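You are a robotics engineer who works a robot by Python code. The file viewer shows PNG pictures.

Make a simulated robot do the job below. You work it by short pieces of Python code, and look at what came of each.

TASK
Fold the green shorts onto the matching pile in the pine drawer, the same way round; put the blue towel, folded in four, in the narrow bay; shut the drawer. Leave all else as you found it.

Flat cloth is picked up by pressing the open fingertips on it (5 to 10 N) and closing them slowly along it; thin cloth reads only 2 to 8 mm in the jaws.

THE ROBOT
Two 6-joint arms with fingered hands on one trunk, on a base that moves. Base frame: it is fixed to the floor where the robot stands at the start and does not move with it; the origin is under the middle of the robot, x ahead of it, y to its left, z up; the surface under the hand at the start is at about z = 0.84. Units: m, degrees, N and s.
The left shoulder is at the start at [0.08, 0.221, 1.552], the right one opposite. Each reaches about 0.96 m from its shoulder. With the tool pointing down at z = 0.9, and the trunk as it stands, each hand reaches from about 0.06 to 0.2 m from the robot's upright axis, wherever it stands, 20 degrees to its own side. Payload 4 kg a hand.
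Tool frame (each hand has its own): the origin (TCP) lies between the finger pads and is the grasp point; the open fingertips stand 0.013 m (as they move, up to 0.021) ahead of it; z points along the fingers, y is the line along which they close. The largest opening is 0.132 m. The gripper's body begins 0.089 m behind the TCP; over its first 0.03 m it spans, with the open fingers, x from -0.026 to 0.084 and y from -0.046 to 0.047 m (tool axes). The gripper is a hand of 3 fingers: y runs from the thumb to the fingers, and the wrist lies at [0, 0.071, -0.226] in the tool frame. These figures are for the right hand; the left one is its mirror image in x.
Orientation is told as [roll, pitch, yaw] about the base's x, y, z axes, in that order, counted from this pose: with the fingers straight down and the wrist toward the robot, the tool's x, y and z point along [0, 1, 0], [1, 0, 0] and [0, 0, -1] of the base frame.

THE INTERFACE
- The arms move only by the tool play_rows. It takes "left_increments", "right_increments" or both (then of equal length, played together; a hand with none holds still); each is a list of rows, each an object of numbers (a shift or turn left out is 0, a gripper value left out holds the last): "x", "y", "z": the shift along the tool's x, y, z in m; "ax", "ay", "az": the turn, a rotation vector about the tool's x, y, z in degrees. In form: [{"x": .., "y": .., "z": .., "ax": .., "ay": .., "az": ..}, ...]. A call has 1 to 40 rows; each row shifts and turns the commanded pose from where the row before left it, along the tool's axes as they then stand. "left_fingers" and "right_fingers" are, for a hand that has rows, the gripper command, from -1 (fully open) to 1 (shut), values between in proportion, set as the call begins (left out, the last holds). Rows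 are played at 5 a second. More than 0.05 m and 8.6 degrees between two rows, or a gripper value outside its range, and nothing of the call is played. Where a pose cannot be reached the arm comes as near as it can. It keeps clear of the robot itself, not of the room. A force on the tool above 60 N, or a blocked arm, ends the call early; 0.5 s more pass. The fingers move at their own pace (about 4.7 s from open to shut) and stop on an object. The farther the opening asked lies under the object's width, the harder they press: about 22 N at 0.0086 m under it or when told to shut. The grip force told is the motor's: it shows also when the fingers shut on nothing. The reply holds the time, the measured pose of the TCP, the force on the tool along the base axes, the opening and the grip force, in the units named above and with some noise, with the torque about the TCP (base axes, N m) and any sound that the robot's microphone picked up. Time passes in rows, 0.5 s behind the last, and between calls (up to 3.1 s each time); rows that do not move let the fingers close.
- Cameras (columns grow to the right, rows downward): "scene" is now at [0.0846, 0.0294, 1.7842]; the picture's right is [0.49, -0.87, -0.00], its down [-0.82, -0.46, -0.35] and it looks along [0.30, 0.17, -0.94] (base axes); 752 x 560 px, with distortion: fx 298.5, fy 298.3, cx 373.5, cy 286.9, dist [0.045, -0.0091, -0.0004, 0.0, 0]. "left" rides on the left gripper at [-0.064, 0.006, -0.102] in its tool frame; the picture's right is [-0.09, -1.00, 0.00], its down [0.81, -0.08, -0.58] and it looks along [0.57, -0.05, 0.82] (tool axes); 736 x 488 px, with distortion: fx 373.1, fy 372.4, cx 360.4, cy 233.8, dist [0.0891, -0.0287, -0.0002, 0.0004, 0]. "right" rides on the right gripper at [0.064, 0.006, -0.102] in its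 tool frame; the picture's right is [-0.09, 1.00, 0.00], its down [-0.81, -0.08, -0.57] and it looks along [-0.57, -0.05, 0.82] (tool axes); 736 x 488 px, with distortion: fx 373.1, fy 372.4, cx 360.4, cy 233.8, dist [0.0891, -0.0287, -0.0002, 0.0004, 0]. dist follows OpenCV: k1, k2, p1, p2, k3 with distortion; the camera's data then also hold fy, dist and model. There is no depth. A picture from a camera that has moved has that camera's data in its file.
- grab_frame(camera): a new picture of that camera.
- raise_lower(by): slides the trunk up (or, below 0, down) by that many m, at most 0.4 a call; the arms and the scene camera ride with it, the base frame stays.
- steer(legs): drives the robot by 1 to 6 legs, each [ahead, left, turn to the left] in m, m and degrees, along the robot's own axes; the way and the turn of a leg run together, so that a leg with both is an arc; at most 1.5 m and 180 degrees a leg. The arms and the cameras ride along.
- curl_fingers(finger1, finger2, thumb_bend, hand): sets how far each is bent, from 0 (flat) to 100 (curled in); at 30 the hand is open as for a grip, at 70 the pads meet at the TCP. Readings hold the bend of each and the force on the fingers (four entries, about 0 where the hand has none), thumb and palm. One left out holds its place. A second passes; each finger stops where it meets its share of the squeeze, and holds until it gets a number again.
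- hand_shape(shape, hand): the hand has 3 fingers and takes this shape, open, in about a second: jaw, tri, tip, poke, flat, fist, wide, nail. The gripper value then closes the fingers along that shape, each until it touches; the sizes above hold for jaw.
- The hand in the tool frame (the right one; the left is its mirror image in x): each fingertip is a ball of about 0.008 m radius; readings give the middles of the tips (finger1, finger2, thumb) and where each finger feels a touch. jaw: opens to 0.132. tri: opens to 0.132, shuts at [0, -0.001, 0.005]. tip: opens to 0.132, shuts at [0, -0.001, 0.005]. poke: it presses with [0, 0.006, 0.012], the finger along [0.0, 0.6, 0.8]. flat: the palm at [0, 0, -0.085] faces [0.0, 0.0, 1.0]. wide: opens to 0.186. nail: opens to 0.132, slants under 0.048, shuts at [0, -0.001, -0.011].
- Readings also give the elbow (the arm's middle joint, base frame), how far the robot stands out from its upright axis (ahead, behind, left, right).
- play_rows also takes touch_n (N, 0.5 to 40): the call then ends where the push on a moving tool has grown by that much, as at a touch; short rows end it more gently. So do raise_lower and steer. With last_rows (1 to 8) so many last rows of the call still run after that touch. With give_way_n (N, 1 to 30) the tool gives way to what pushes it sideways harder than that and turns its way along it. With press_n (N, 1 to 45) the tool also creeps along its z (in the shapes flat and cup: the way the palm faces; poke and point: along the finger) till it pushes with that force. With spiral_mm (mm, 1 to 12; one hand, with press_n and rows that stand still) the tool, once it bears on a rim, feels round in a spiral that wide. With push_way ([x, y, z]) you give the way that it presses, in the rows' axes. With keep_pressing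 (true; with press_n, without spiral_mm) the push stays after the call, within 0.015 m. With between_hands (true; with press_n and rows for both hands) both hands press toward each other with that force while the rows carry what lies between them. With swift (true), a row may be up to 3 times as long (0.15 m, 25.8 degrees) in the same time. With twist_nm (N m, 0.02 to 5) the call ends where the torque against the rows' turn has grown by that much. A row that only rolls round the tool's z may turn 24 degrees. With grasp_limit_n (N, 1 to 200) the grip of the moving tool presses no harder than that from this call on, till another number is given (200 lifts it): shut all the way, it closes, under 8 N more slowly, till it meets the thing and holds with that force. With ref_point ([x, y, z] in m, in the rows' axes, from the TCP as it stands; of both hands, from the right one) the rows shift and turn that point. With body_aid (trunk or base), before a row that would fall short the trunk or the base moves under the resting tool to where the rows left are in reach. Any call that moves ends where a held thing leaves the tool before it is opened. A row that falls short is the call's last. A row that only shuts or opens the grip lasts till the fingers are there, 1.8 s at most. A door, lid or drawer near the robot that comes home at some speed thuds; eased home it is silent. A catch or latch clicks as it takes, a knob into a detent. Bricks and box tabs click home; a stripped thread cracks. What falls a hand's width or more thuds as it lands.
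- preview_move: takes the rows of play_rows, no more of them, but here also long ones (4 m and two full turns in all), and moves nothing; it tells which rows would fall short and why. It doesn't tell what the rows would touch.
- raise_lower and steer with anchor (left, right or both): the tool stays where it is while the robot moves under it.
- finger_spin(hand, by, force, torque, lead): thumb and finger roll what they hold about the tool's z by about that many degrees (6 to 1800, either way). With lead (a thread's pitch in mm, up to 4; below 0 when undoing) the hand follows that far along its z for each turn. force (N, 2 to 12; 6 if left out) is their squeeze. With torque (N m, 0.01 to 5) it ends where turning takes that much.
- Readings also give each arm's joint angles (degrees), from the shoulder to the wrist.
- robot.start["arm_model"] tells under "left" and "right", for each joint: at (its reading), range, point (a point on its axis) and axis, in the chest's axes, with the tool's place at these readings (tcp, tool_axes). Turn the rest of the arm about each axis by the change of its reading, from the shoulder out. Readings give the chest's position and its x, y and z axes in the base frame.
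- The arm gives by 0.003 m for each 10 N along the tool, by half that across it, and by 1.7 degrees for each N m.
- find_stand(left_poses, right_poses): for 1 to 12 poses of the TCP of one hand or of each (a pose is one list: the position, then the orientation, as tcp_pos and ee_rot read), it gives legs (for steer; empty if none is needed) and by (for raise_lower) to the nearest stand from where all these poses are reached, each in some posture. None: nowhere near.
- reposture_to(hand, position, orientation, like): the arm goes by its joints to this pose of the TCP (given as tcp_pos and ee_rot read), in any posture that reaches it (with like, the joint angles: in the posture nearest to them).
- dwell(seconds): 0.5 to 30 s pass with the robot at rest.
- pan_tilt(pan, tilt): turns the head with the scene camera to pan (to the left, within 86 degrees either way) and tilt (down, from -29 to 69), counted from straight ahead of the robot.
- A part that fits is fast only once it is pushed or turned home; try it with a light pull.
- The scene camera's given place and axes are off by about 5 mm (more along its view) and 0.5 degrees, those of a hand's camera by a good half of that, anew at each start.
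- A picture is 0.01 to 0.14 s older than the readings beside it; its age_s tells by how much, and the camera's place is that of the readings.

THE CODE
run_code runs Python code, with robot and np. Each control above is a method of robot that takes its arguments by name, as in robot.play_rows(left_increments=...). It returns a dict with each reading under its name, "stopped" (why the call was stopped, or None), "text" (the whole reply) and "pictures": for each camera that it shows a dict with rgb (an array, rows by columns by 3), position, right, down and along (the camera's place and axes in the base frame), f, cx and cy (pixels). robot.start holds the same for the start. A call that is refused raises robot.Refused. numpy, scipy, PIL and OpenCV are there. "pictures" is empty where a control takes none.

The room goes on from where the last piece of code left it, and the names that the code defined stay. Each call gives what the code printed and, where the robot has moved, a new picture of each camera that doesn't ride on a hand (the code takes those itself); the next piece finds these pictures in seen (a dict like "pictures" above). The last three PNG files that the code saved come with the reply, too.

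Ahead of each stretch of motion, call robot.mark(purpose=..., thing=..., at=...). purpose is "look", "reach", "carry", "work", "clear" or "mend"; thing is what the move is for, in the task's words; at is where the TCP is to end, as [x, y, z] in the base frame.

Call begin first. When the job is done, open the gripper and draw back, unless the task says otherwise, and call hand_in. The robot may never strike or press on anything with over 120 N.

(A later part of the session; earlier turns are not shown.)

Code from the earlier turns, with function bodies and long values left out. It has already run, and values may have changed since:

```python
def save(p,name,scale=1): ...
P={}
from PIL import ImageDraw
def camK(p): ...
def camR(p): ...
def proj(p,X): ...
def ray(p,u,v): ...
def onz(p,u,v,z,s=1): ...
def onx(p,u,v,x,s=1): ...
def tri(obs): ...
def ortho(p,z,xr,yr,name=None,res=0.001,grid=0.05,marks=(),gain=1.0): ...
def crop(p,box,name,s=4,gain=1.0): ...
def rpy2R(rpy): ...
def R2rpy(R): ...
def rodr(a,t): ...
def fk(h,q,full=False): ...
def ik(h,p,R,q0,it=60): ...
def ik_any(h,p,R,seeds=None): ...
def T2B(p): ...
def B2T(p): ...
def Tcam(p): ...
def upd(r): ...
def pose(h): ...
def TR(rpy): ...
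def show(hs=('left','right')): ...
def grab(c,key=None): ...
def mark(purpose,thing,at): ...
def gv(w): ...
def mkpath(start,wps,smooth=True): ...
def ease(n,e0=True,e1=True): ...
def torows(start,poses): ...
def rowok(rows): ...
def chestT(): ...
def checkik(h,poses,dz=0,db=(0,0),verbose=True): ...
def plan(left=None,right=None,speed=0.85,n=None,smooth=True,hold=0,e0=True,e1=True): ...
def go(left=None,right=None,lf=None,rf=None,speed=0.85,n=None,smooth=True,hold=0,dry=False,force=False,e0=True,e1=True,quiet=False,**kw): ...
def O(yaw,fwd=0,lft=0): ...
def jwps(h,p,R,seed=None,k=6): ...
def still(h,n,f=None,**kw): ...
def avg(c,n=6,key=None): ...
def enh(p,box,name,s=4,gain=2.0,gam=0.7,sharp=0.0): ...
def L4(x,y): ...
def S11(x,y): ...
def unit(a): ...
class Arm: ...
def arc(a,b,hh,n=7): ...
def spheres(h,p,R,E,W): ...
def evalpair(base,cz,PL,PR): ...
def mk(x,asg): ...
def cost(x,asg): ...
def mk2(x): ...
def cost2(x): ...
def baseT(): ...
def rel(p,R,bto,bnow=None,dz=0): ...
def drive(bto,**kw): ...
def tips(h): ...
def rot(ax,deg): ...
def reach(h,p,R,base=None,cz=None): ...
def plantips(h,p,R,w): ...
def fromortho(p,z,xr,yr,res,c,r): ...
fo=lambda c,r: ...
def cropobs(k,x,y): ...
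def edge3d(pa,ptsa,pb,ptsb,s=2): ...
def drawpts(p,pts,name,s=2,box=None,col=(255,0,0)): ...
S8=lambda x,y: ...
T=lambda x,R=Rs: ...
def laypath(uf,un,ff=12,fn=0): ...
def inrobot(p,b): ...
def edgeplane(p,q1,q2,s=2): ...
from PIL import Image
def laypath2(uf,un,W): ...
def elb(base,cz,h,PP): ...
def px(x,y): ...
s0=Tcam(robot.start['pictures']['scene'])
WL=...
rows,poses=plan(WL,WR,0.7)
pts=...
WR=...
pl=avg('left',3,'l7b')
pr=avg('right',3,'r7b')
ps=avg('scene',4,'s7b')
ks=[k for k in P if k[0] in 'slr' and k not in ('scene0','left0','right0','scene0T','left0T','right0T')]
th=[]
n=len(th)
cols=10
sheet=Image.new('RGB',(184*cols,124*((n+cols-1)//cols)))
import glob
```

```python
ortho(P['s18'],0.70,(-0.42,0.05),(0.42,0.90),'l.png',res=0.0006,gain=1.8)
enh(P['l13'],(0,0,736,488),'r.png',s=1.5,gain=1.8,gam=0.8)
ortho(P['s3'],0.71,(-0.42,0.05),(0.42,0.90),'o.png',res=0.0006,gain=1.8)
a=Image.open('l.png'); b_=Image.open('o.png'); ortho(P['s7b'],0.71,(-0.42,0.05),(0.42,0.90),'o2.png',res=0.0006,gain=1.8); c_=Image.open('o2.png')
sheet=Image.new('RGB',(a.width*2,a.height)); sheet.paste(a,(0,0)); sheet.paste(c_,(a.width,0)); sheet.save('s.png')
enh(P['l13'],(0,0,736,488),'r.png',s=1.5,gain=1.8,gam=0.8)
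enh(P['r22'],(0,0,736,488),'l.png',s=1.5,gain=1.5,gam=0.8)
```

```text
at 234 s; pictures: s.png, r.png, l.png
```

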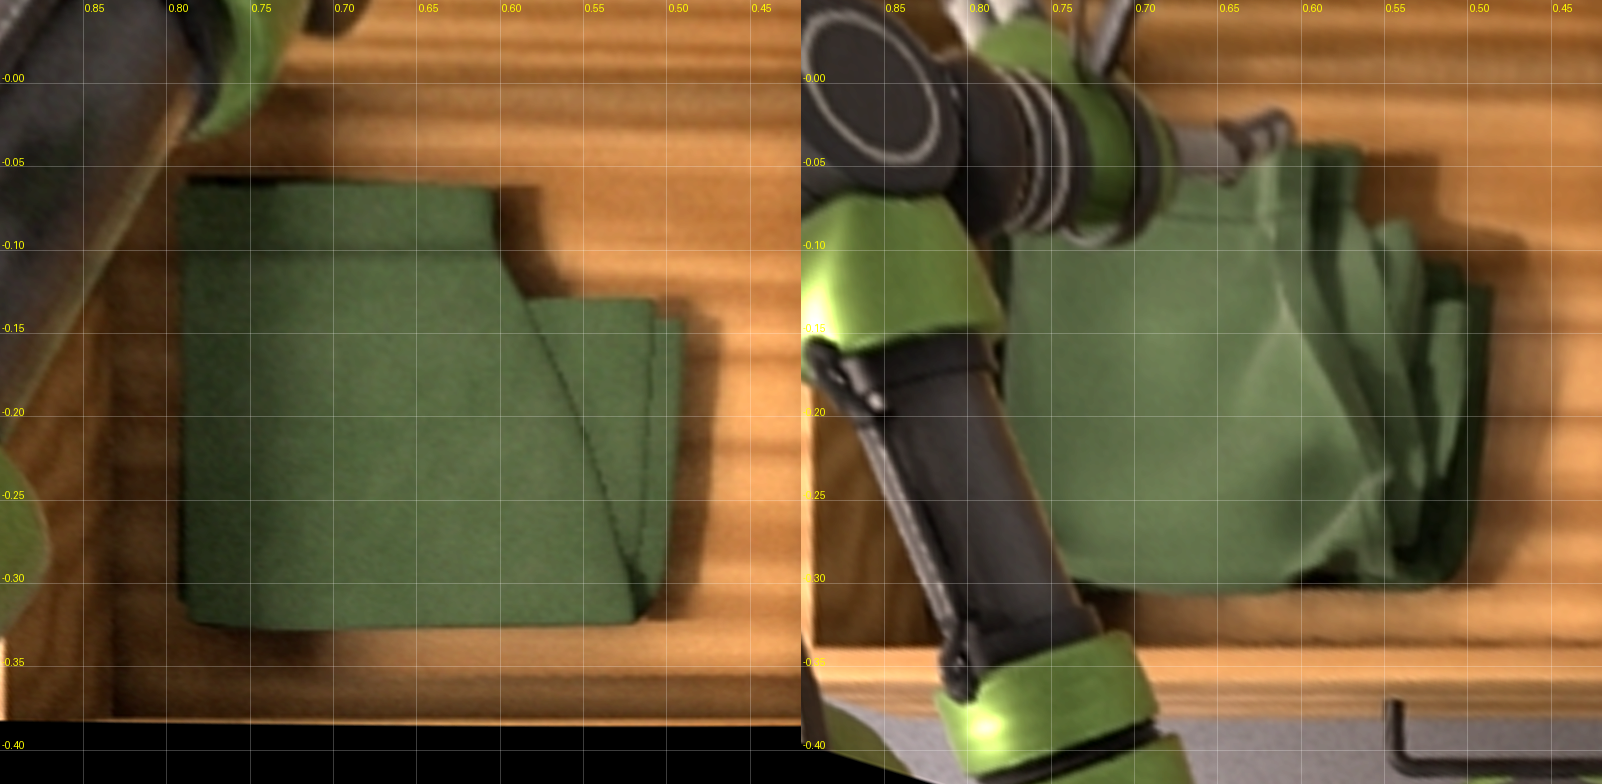

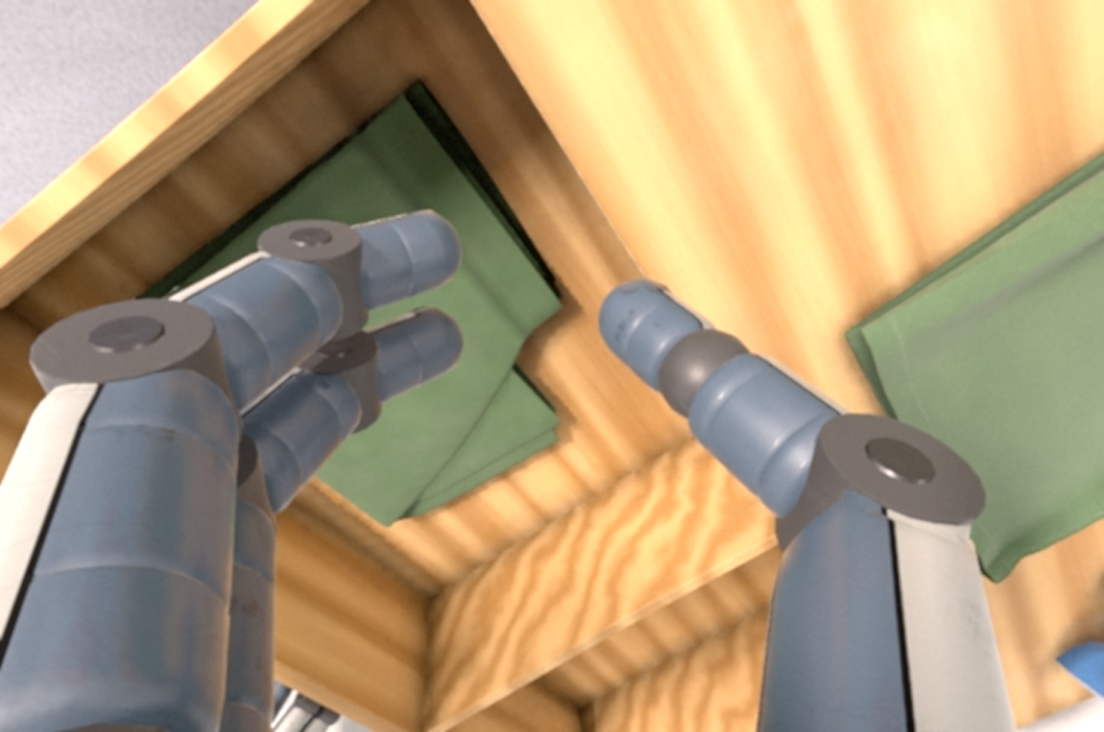

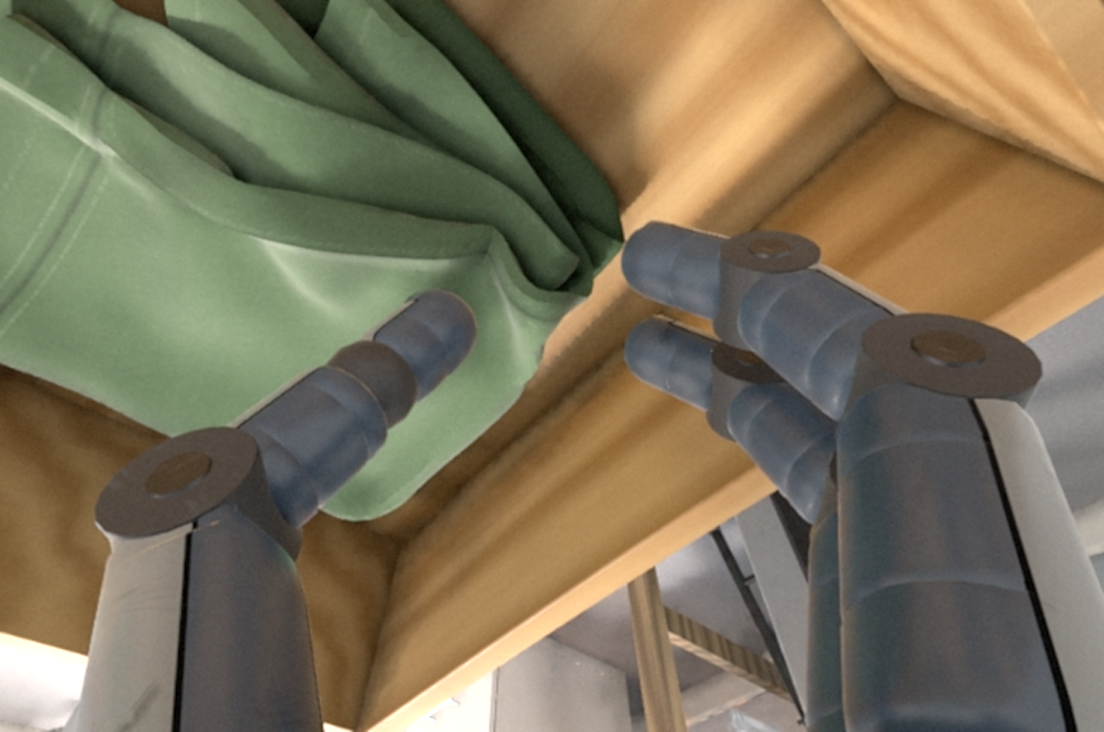

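```python
mark('work','pine drawer',[-0.024,0.277,0.742])
WR=[(np.array([-0.345,0.277,0.758]),O(-90,20)),(np.array([-0.21,0.277,0.75]),O(-84,38)),(np.array([-0.062,0.277,0.742]),O(-75,50))]
rows,poses=plan(None,WR,n=19)
checkik('right',poses['right'])
print([round(float(p[0]),3) for p,_ in poses['right']])
print(min(elb(baseT(),1.454,'right',[x])[0][0][1] for x in poses['right']))
r=go(right=WR,n=19)
print([l for l in r['text'].split('\n') if 'sound' in l.lower() or 'heard' in l.lower()])
pr=grab('right','r8b'); ps=avg('scene',3,'s8b'); pl=grab('left','l8b')
enh(pl,(0,0,736,488),'l.png',s=1.2,gain=1.2,gam=0.8); enh(pr,(0,0,736,488),'r.png',s=1.2,gain=1.2,gam=0.8)
enh(ps,(130,270,480,470),'s.png',s=4,gain=1.4,gam=0.8)
```

```text
ik right bad [] min [-26. -32.   0.  51.  44. -59.  20.] max [-20.  11.   0. 105.  62. -41.  76.] min v of joints 0.15
[-0.407, -0.391, -0.37, -0.35, -0.329, -0.309, -0.289, -0.268, -0.248, -0.227, -0.207, -0.187, -0.166, -0.146, -0.125, -0.105, -0.084, -0.069, -0.062]
0.15
t 238.0 stopped None | base uv [-0.6262  0.4175] hd -16.0 chest z 1.454
  right [-0.0619  0.2772  0.7423] [ 49.  -11.2 -80.2] F [-1.9 -0.5  0.2] w 0.031 g 0.1 ff [2.2, 0.0, 0.0, 0.0, 0.1, 0.0] q [-20.2, 9.8, 0.0, 53.1, 62.1, -41.7, 20.2]
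[]
at 238 s; pictures: scene, l.png, r.png, s.png
```

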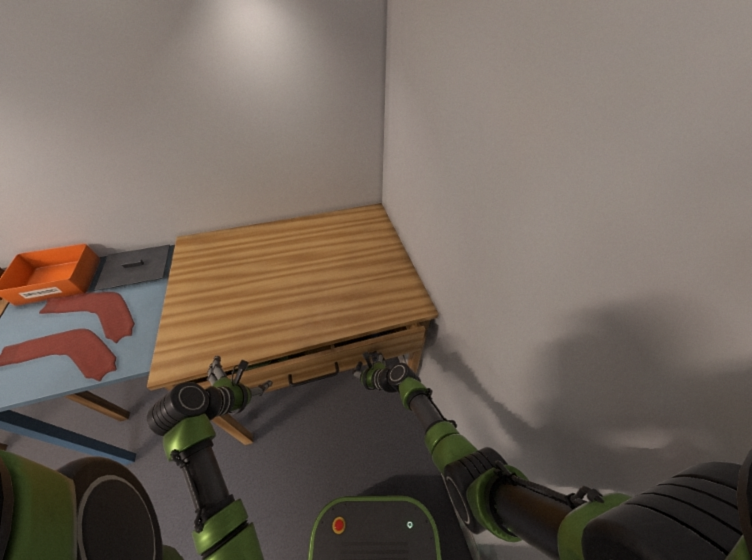

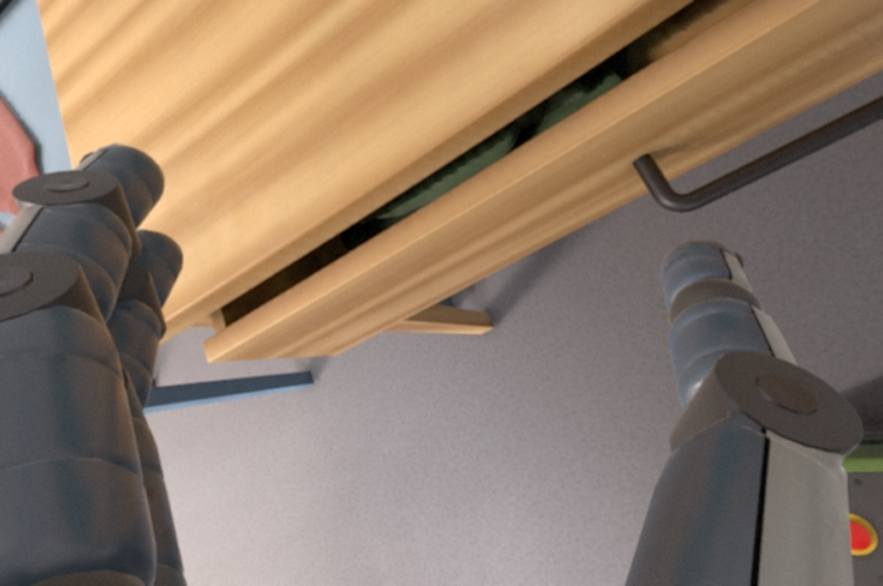

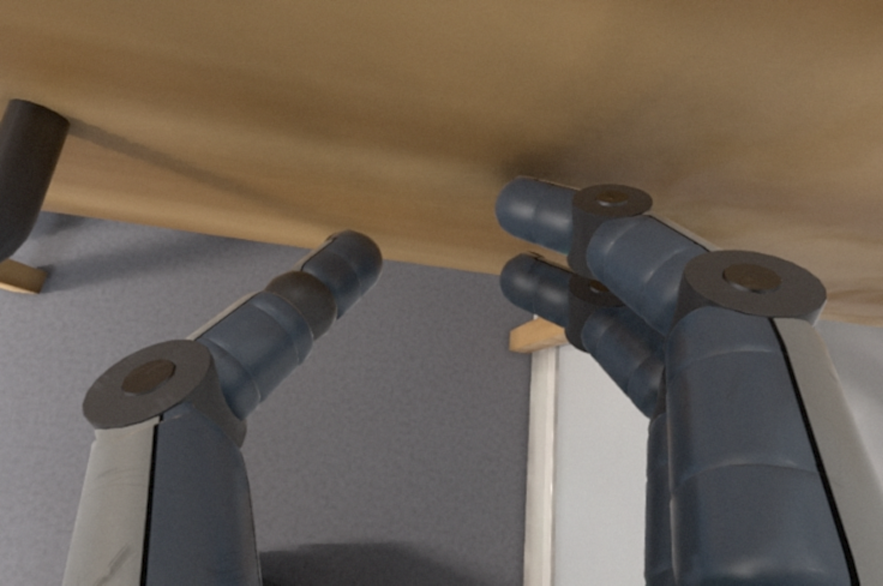

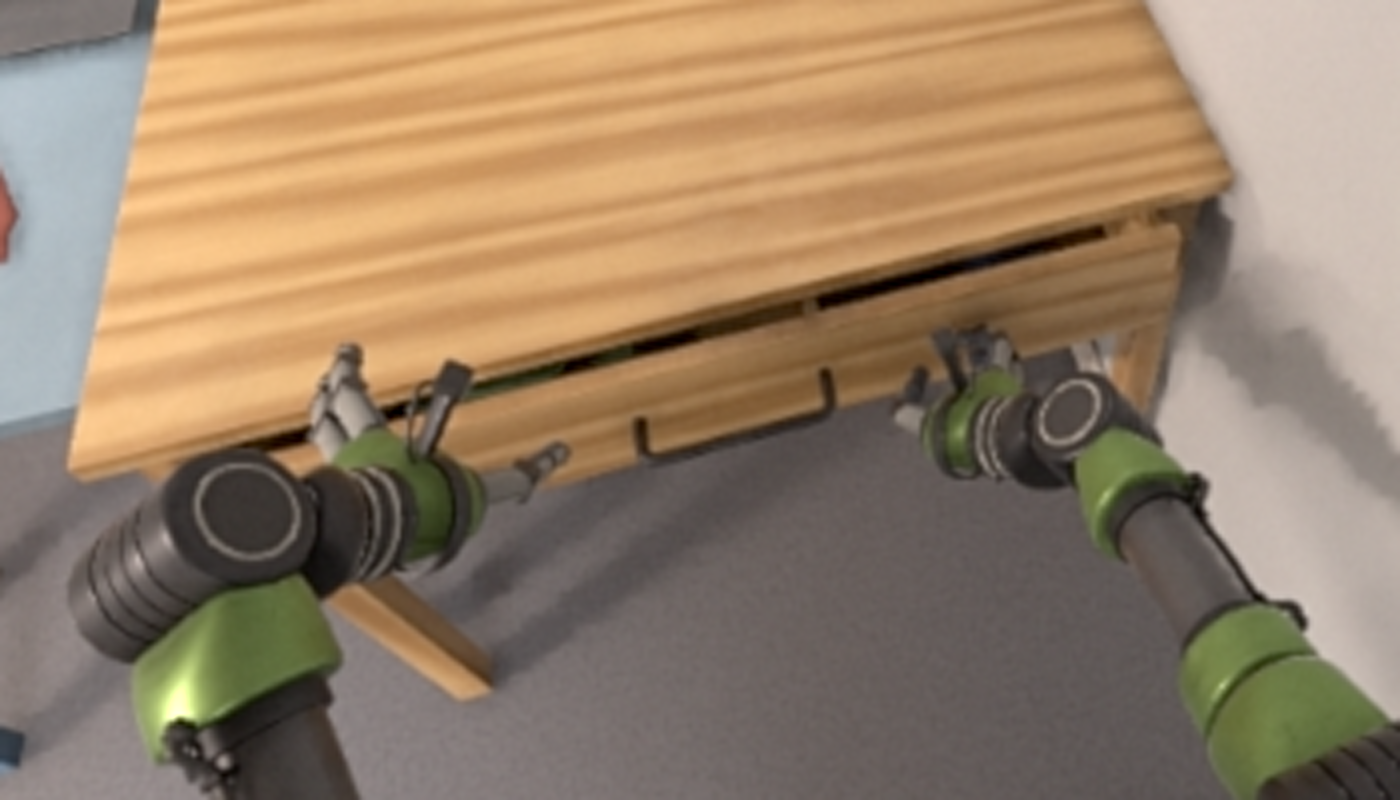

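```python
WR=[(np.array([-0.008,0.277,0.744]),O(-75,50))]
print(reach('right',*WR[0]))
r=go(right=WR,n=12,e0=False,e1=False,touch_n=8)
print(r['text'][:200]); print([l for l in r['text'].split('\n') if 'sound' in l.lower() or 'heard' in l.lower()])
pr=grab('right','r9b'); ps=avg('scene',3,'s9b'); pl=grab('left','l9b')
enh(pl,(0,0,736,488),'l.png',s=1.2,gain=1.2,gam=0.8); enh(pr,(0,0,736,488),'r.png',s=1.2,gain=1.2,gam=0.8)
enh(ps,(130,270,480,470),'s.png',s=4,gain=1.4,gam=0.8)
```

```text
(0.708, 32)
t 240.6 stopped stopped in row 11 (right hand): the force on the tool changed by as much as was asked; the commanded pose now lies on the row's line, as far along as the tool got | base uv [-0.6261  0.4176] hd -16.0 chest z 1.454
  right [-0.0266  0.2772  0.7432] [ 49.4 -11.5 -80.4] F [-3.6  0.8  1. ] w 0.0312 g 0.0 ff [4.0, 0.1, 0.0, 0.1, 0.1, 0.1] q [-19.9, 16.9, 0.0, 42.8, 65.6, -40.1, 15.2]
  >> heard: thud
t: 240.6
left_tcp_pos: [0.1196, 0.2727, 0.9498]
left_ee_rot: [-40.4, -28.4, 72.1]
left_wrist_force: [-0.6, -2.1, -1.9]
left_wrist_torque: [0.29, -0.26, 0.22]
left_gripper_width: 0.1313
left_gripper_fo
['heard: thud']
at 241 s; pictures: scene, l.png, r.png, s.png
```

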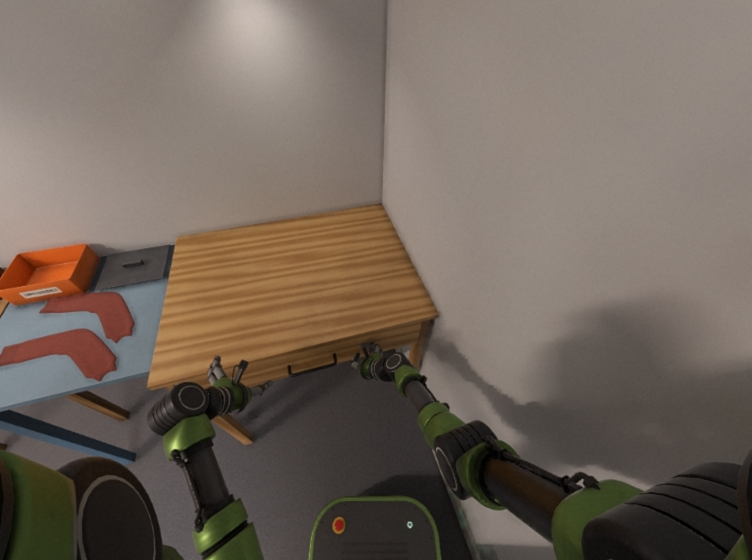

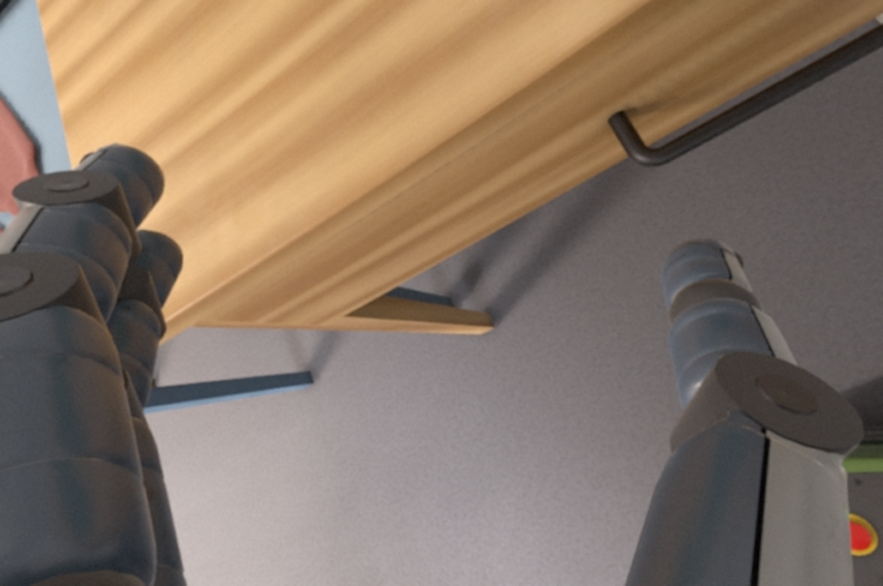

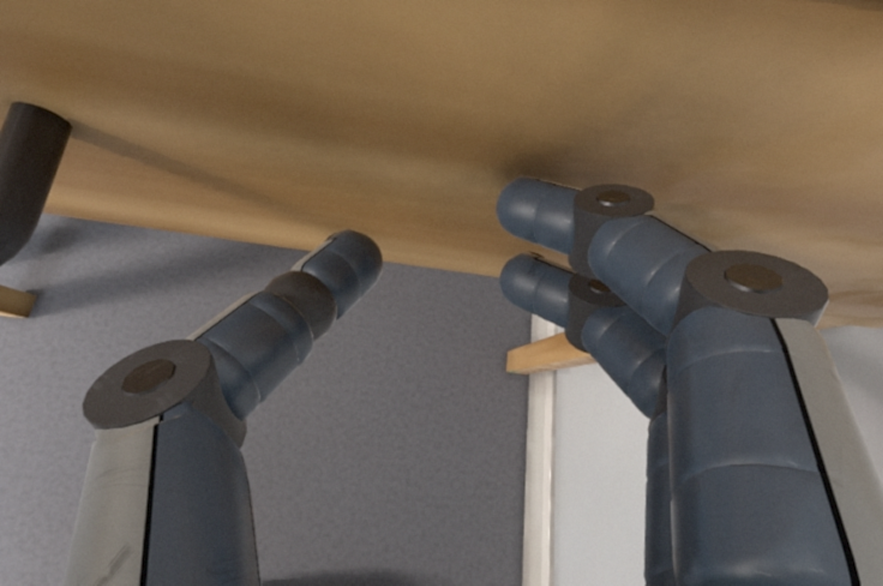

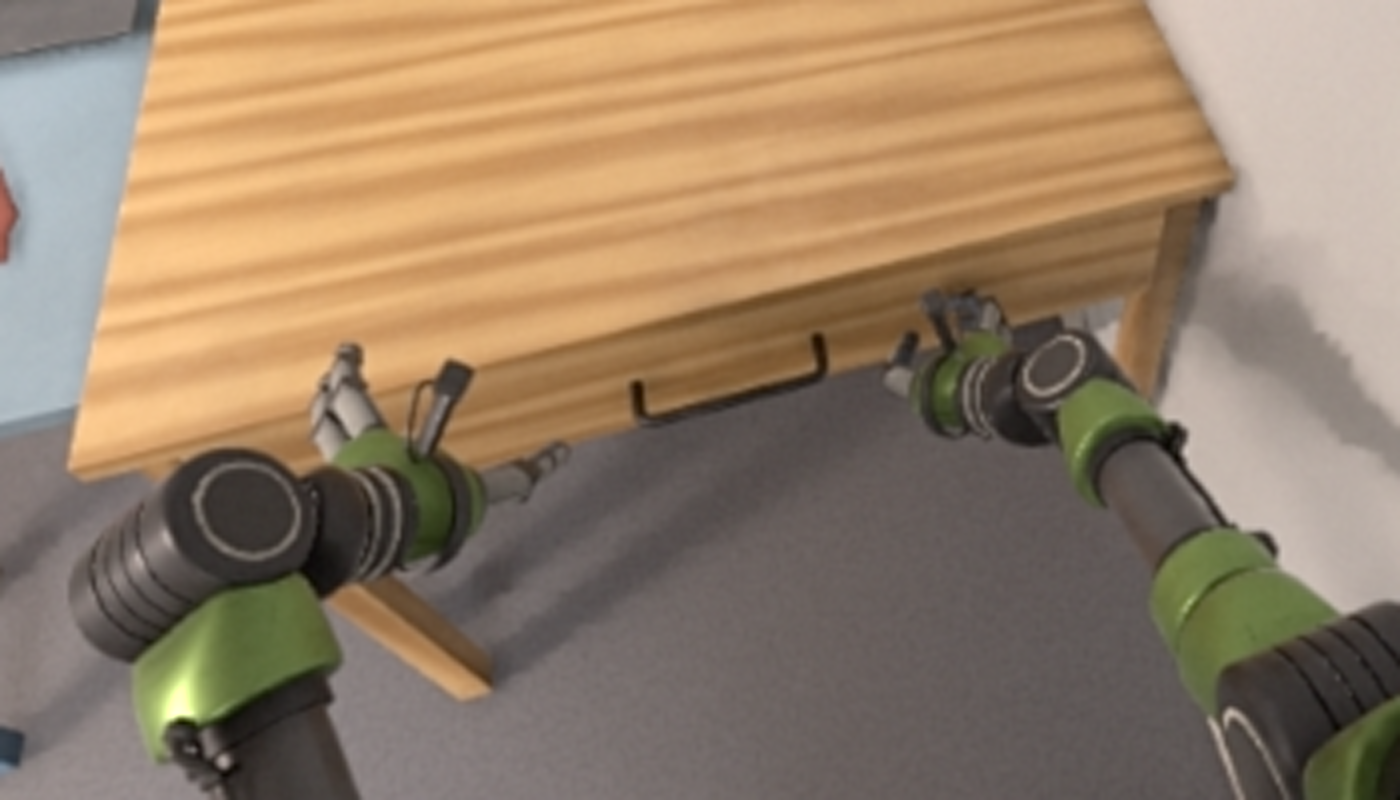

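```python
mark('clear','pine drawer',[-0.19,0.28,0.86])
WR=[(np.array([-0.08,0.277,0.76]),O(-73,50)),(np.array([-0.19,0.28,0.86]),O(-62,46))]
rows,poses=plan(None,WR,n=13); checkik('right',poses['right'])
r=go(right=WR,n=13,rf=-1)
ps=avg('scene',4,'s10b'); pl=grab('left','l10b'); pr=grab('right','r10b')
d=np.abs(pl['rgb'].astype(float)-P['l9b']['rgb']).mean(); print('left picture change',d)
enh(pl,(0,0,736,488),'l.png',s=1.2,gain=1.2,gam=0.8); enh(pr,(0,0,736,488),'r.png',s=1.2,gain=1.2,gam=0.8)
enh(ps,(0,190,520,480),'s.png',s=3,gain=1.3,gam=0.8)
print('handle root now',onz(ps,130+818/4,270+337/4,0.741),' at start',onz(s0,788/2,690/2,0.741))
```

```text
ik right bad [] min [-24. -14.   0.  44.  35. -65.  16.] max [-20.  16.   0. 104.  64. -40.  47.] min v of joints 0.17
t 243.6 stopped None | base uv [-0.6262  0.4175] hd -16.0 chest z 1.454
  right [-0.1885  0.2786  0.8612] [ 42.2 -19.7 -69.5] F [ 0.8 -0.2 -0.3] w 0.1315 g 0.1 ff [0.0, 0.0, 0.1, 0.0, 0.1, 0.0] q [-23.3, -14.4, 0.0, 104.2, 34.8, -65.9, 46.9]
left picture change 3.5525872757780945
handle root now [-0.0012  0.3788  0.741 ]  at start [0.0014 0.3846 0.741 ]
at 244 s; pictures: scene, l.png, r.png, s.png
```

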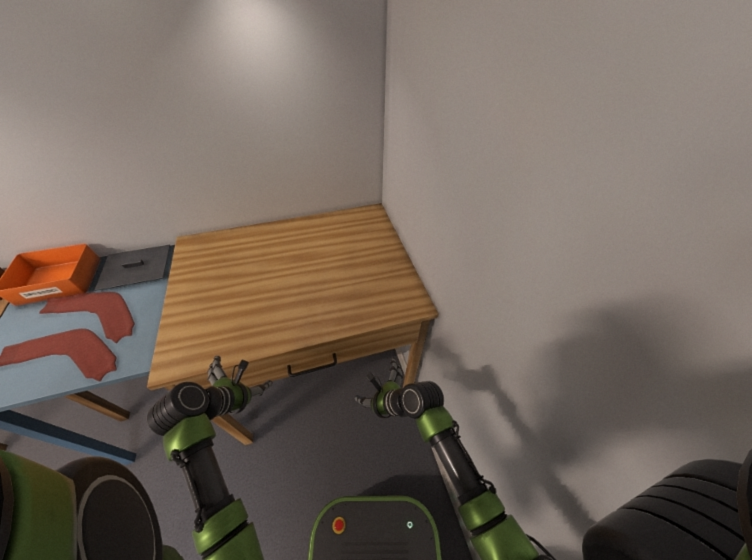

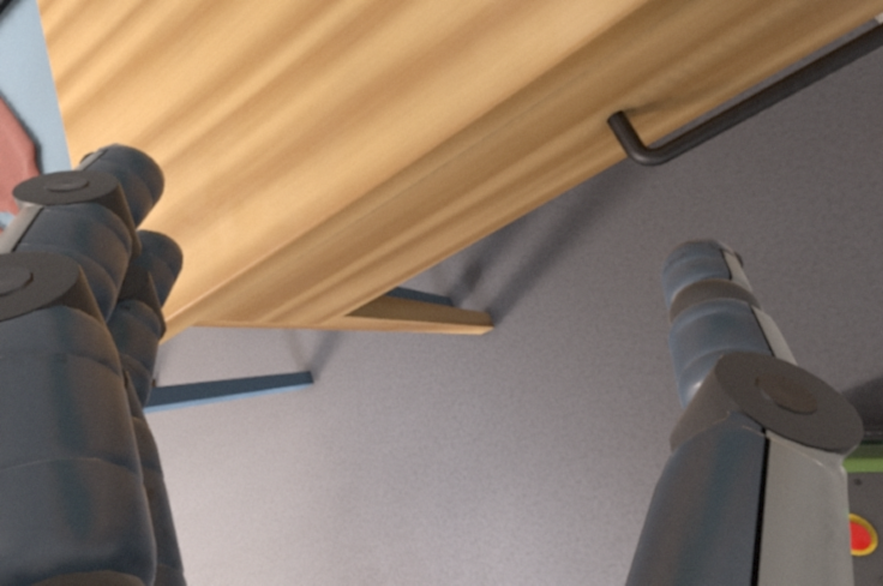

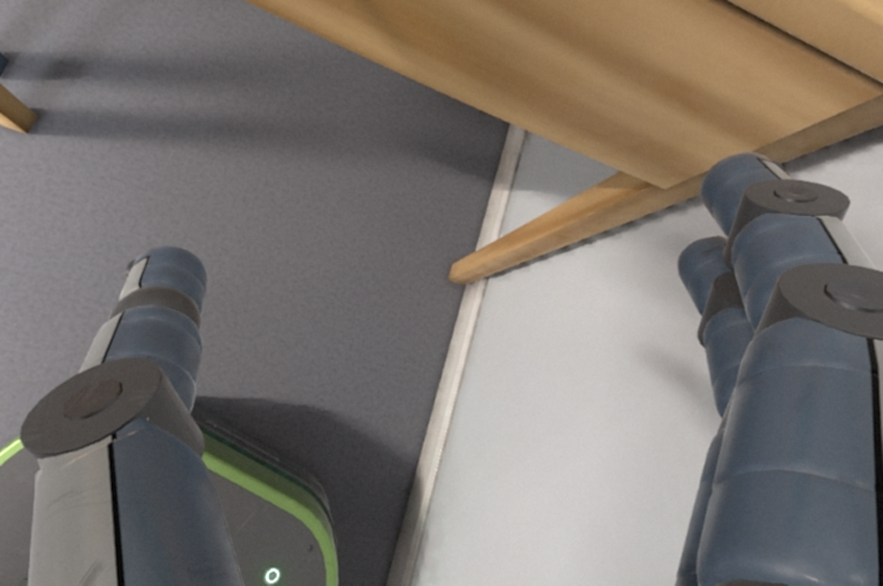

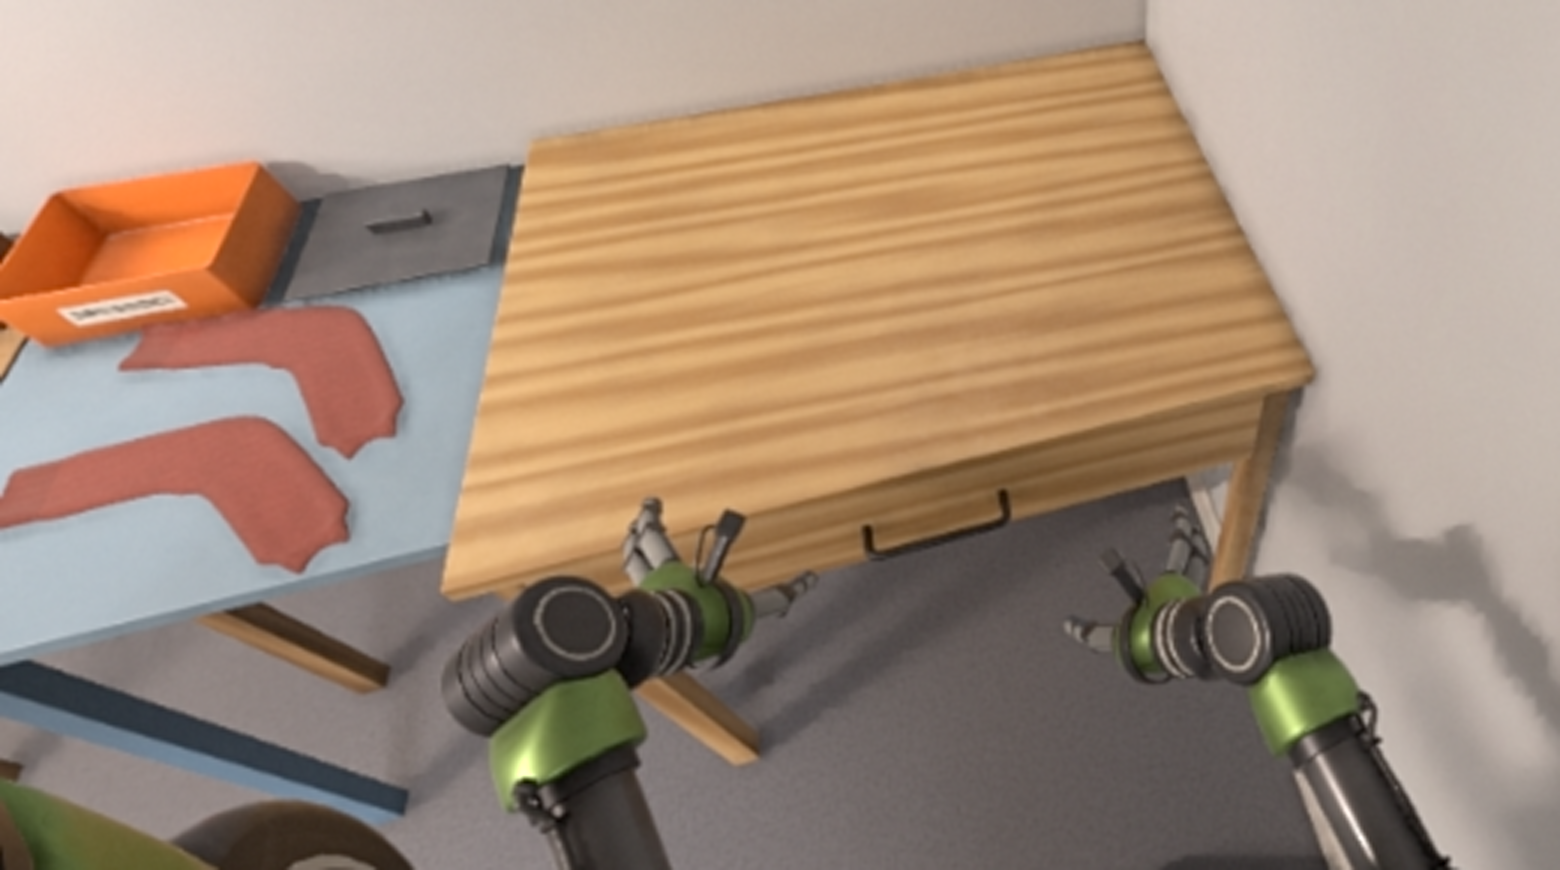

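Request:
hand_in()

```text
Handed in.
```

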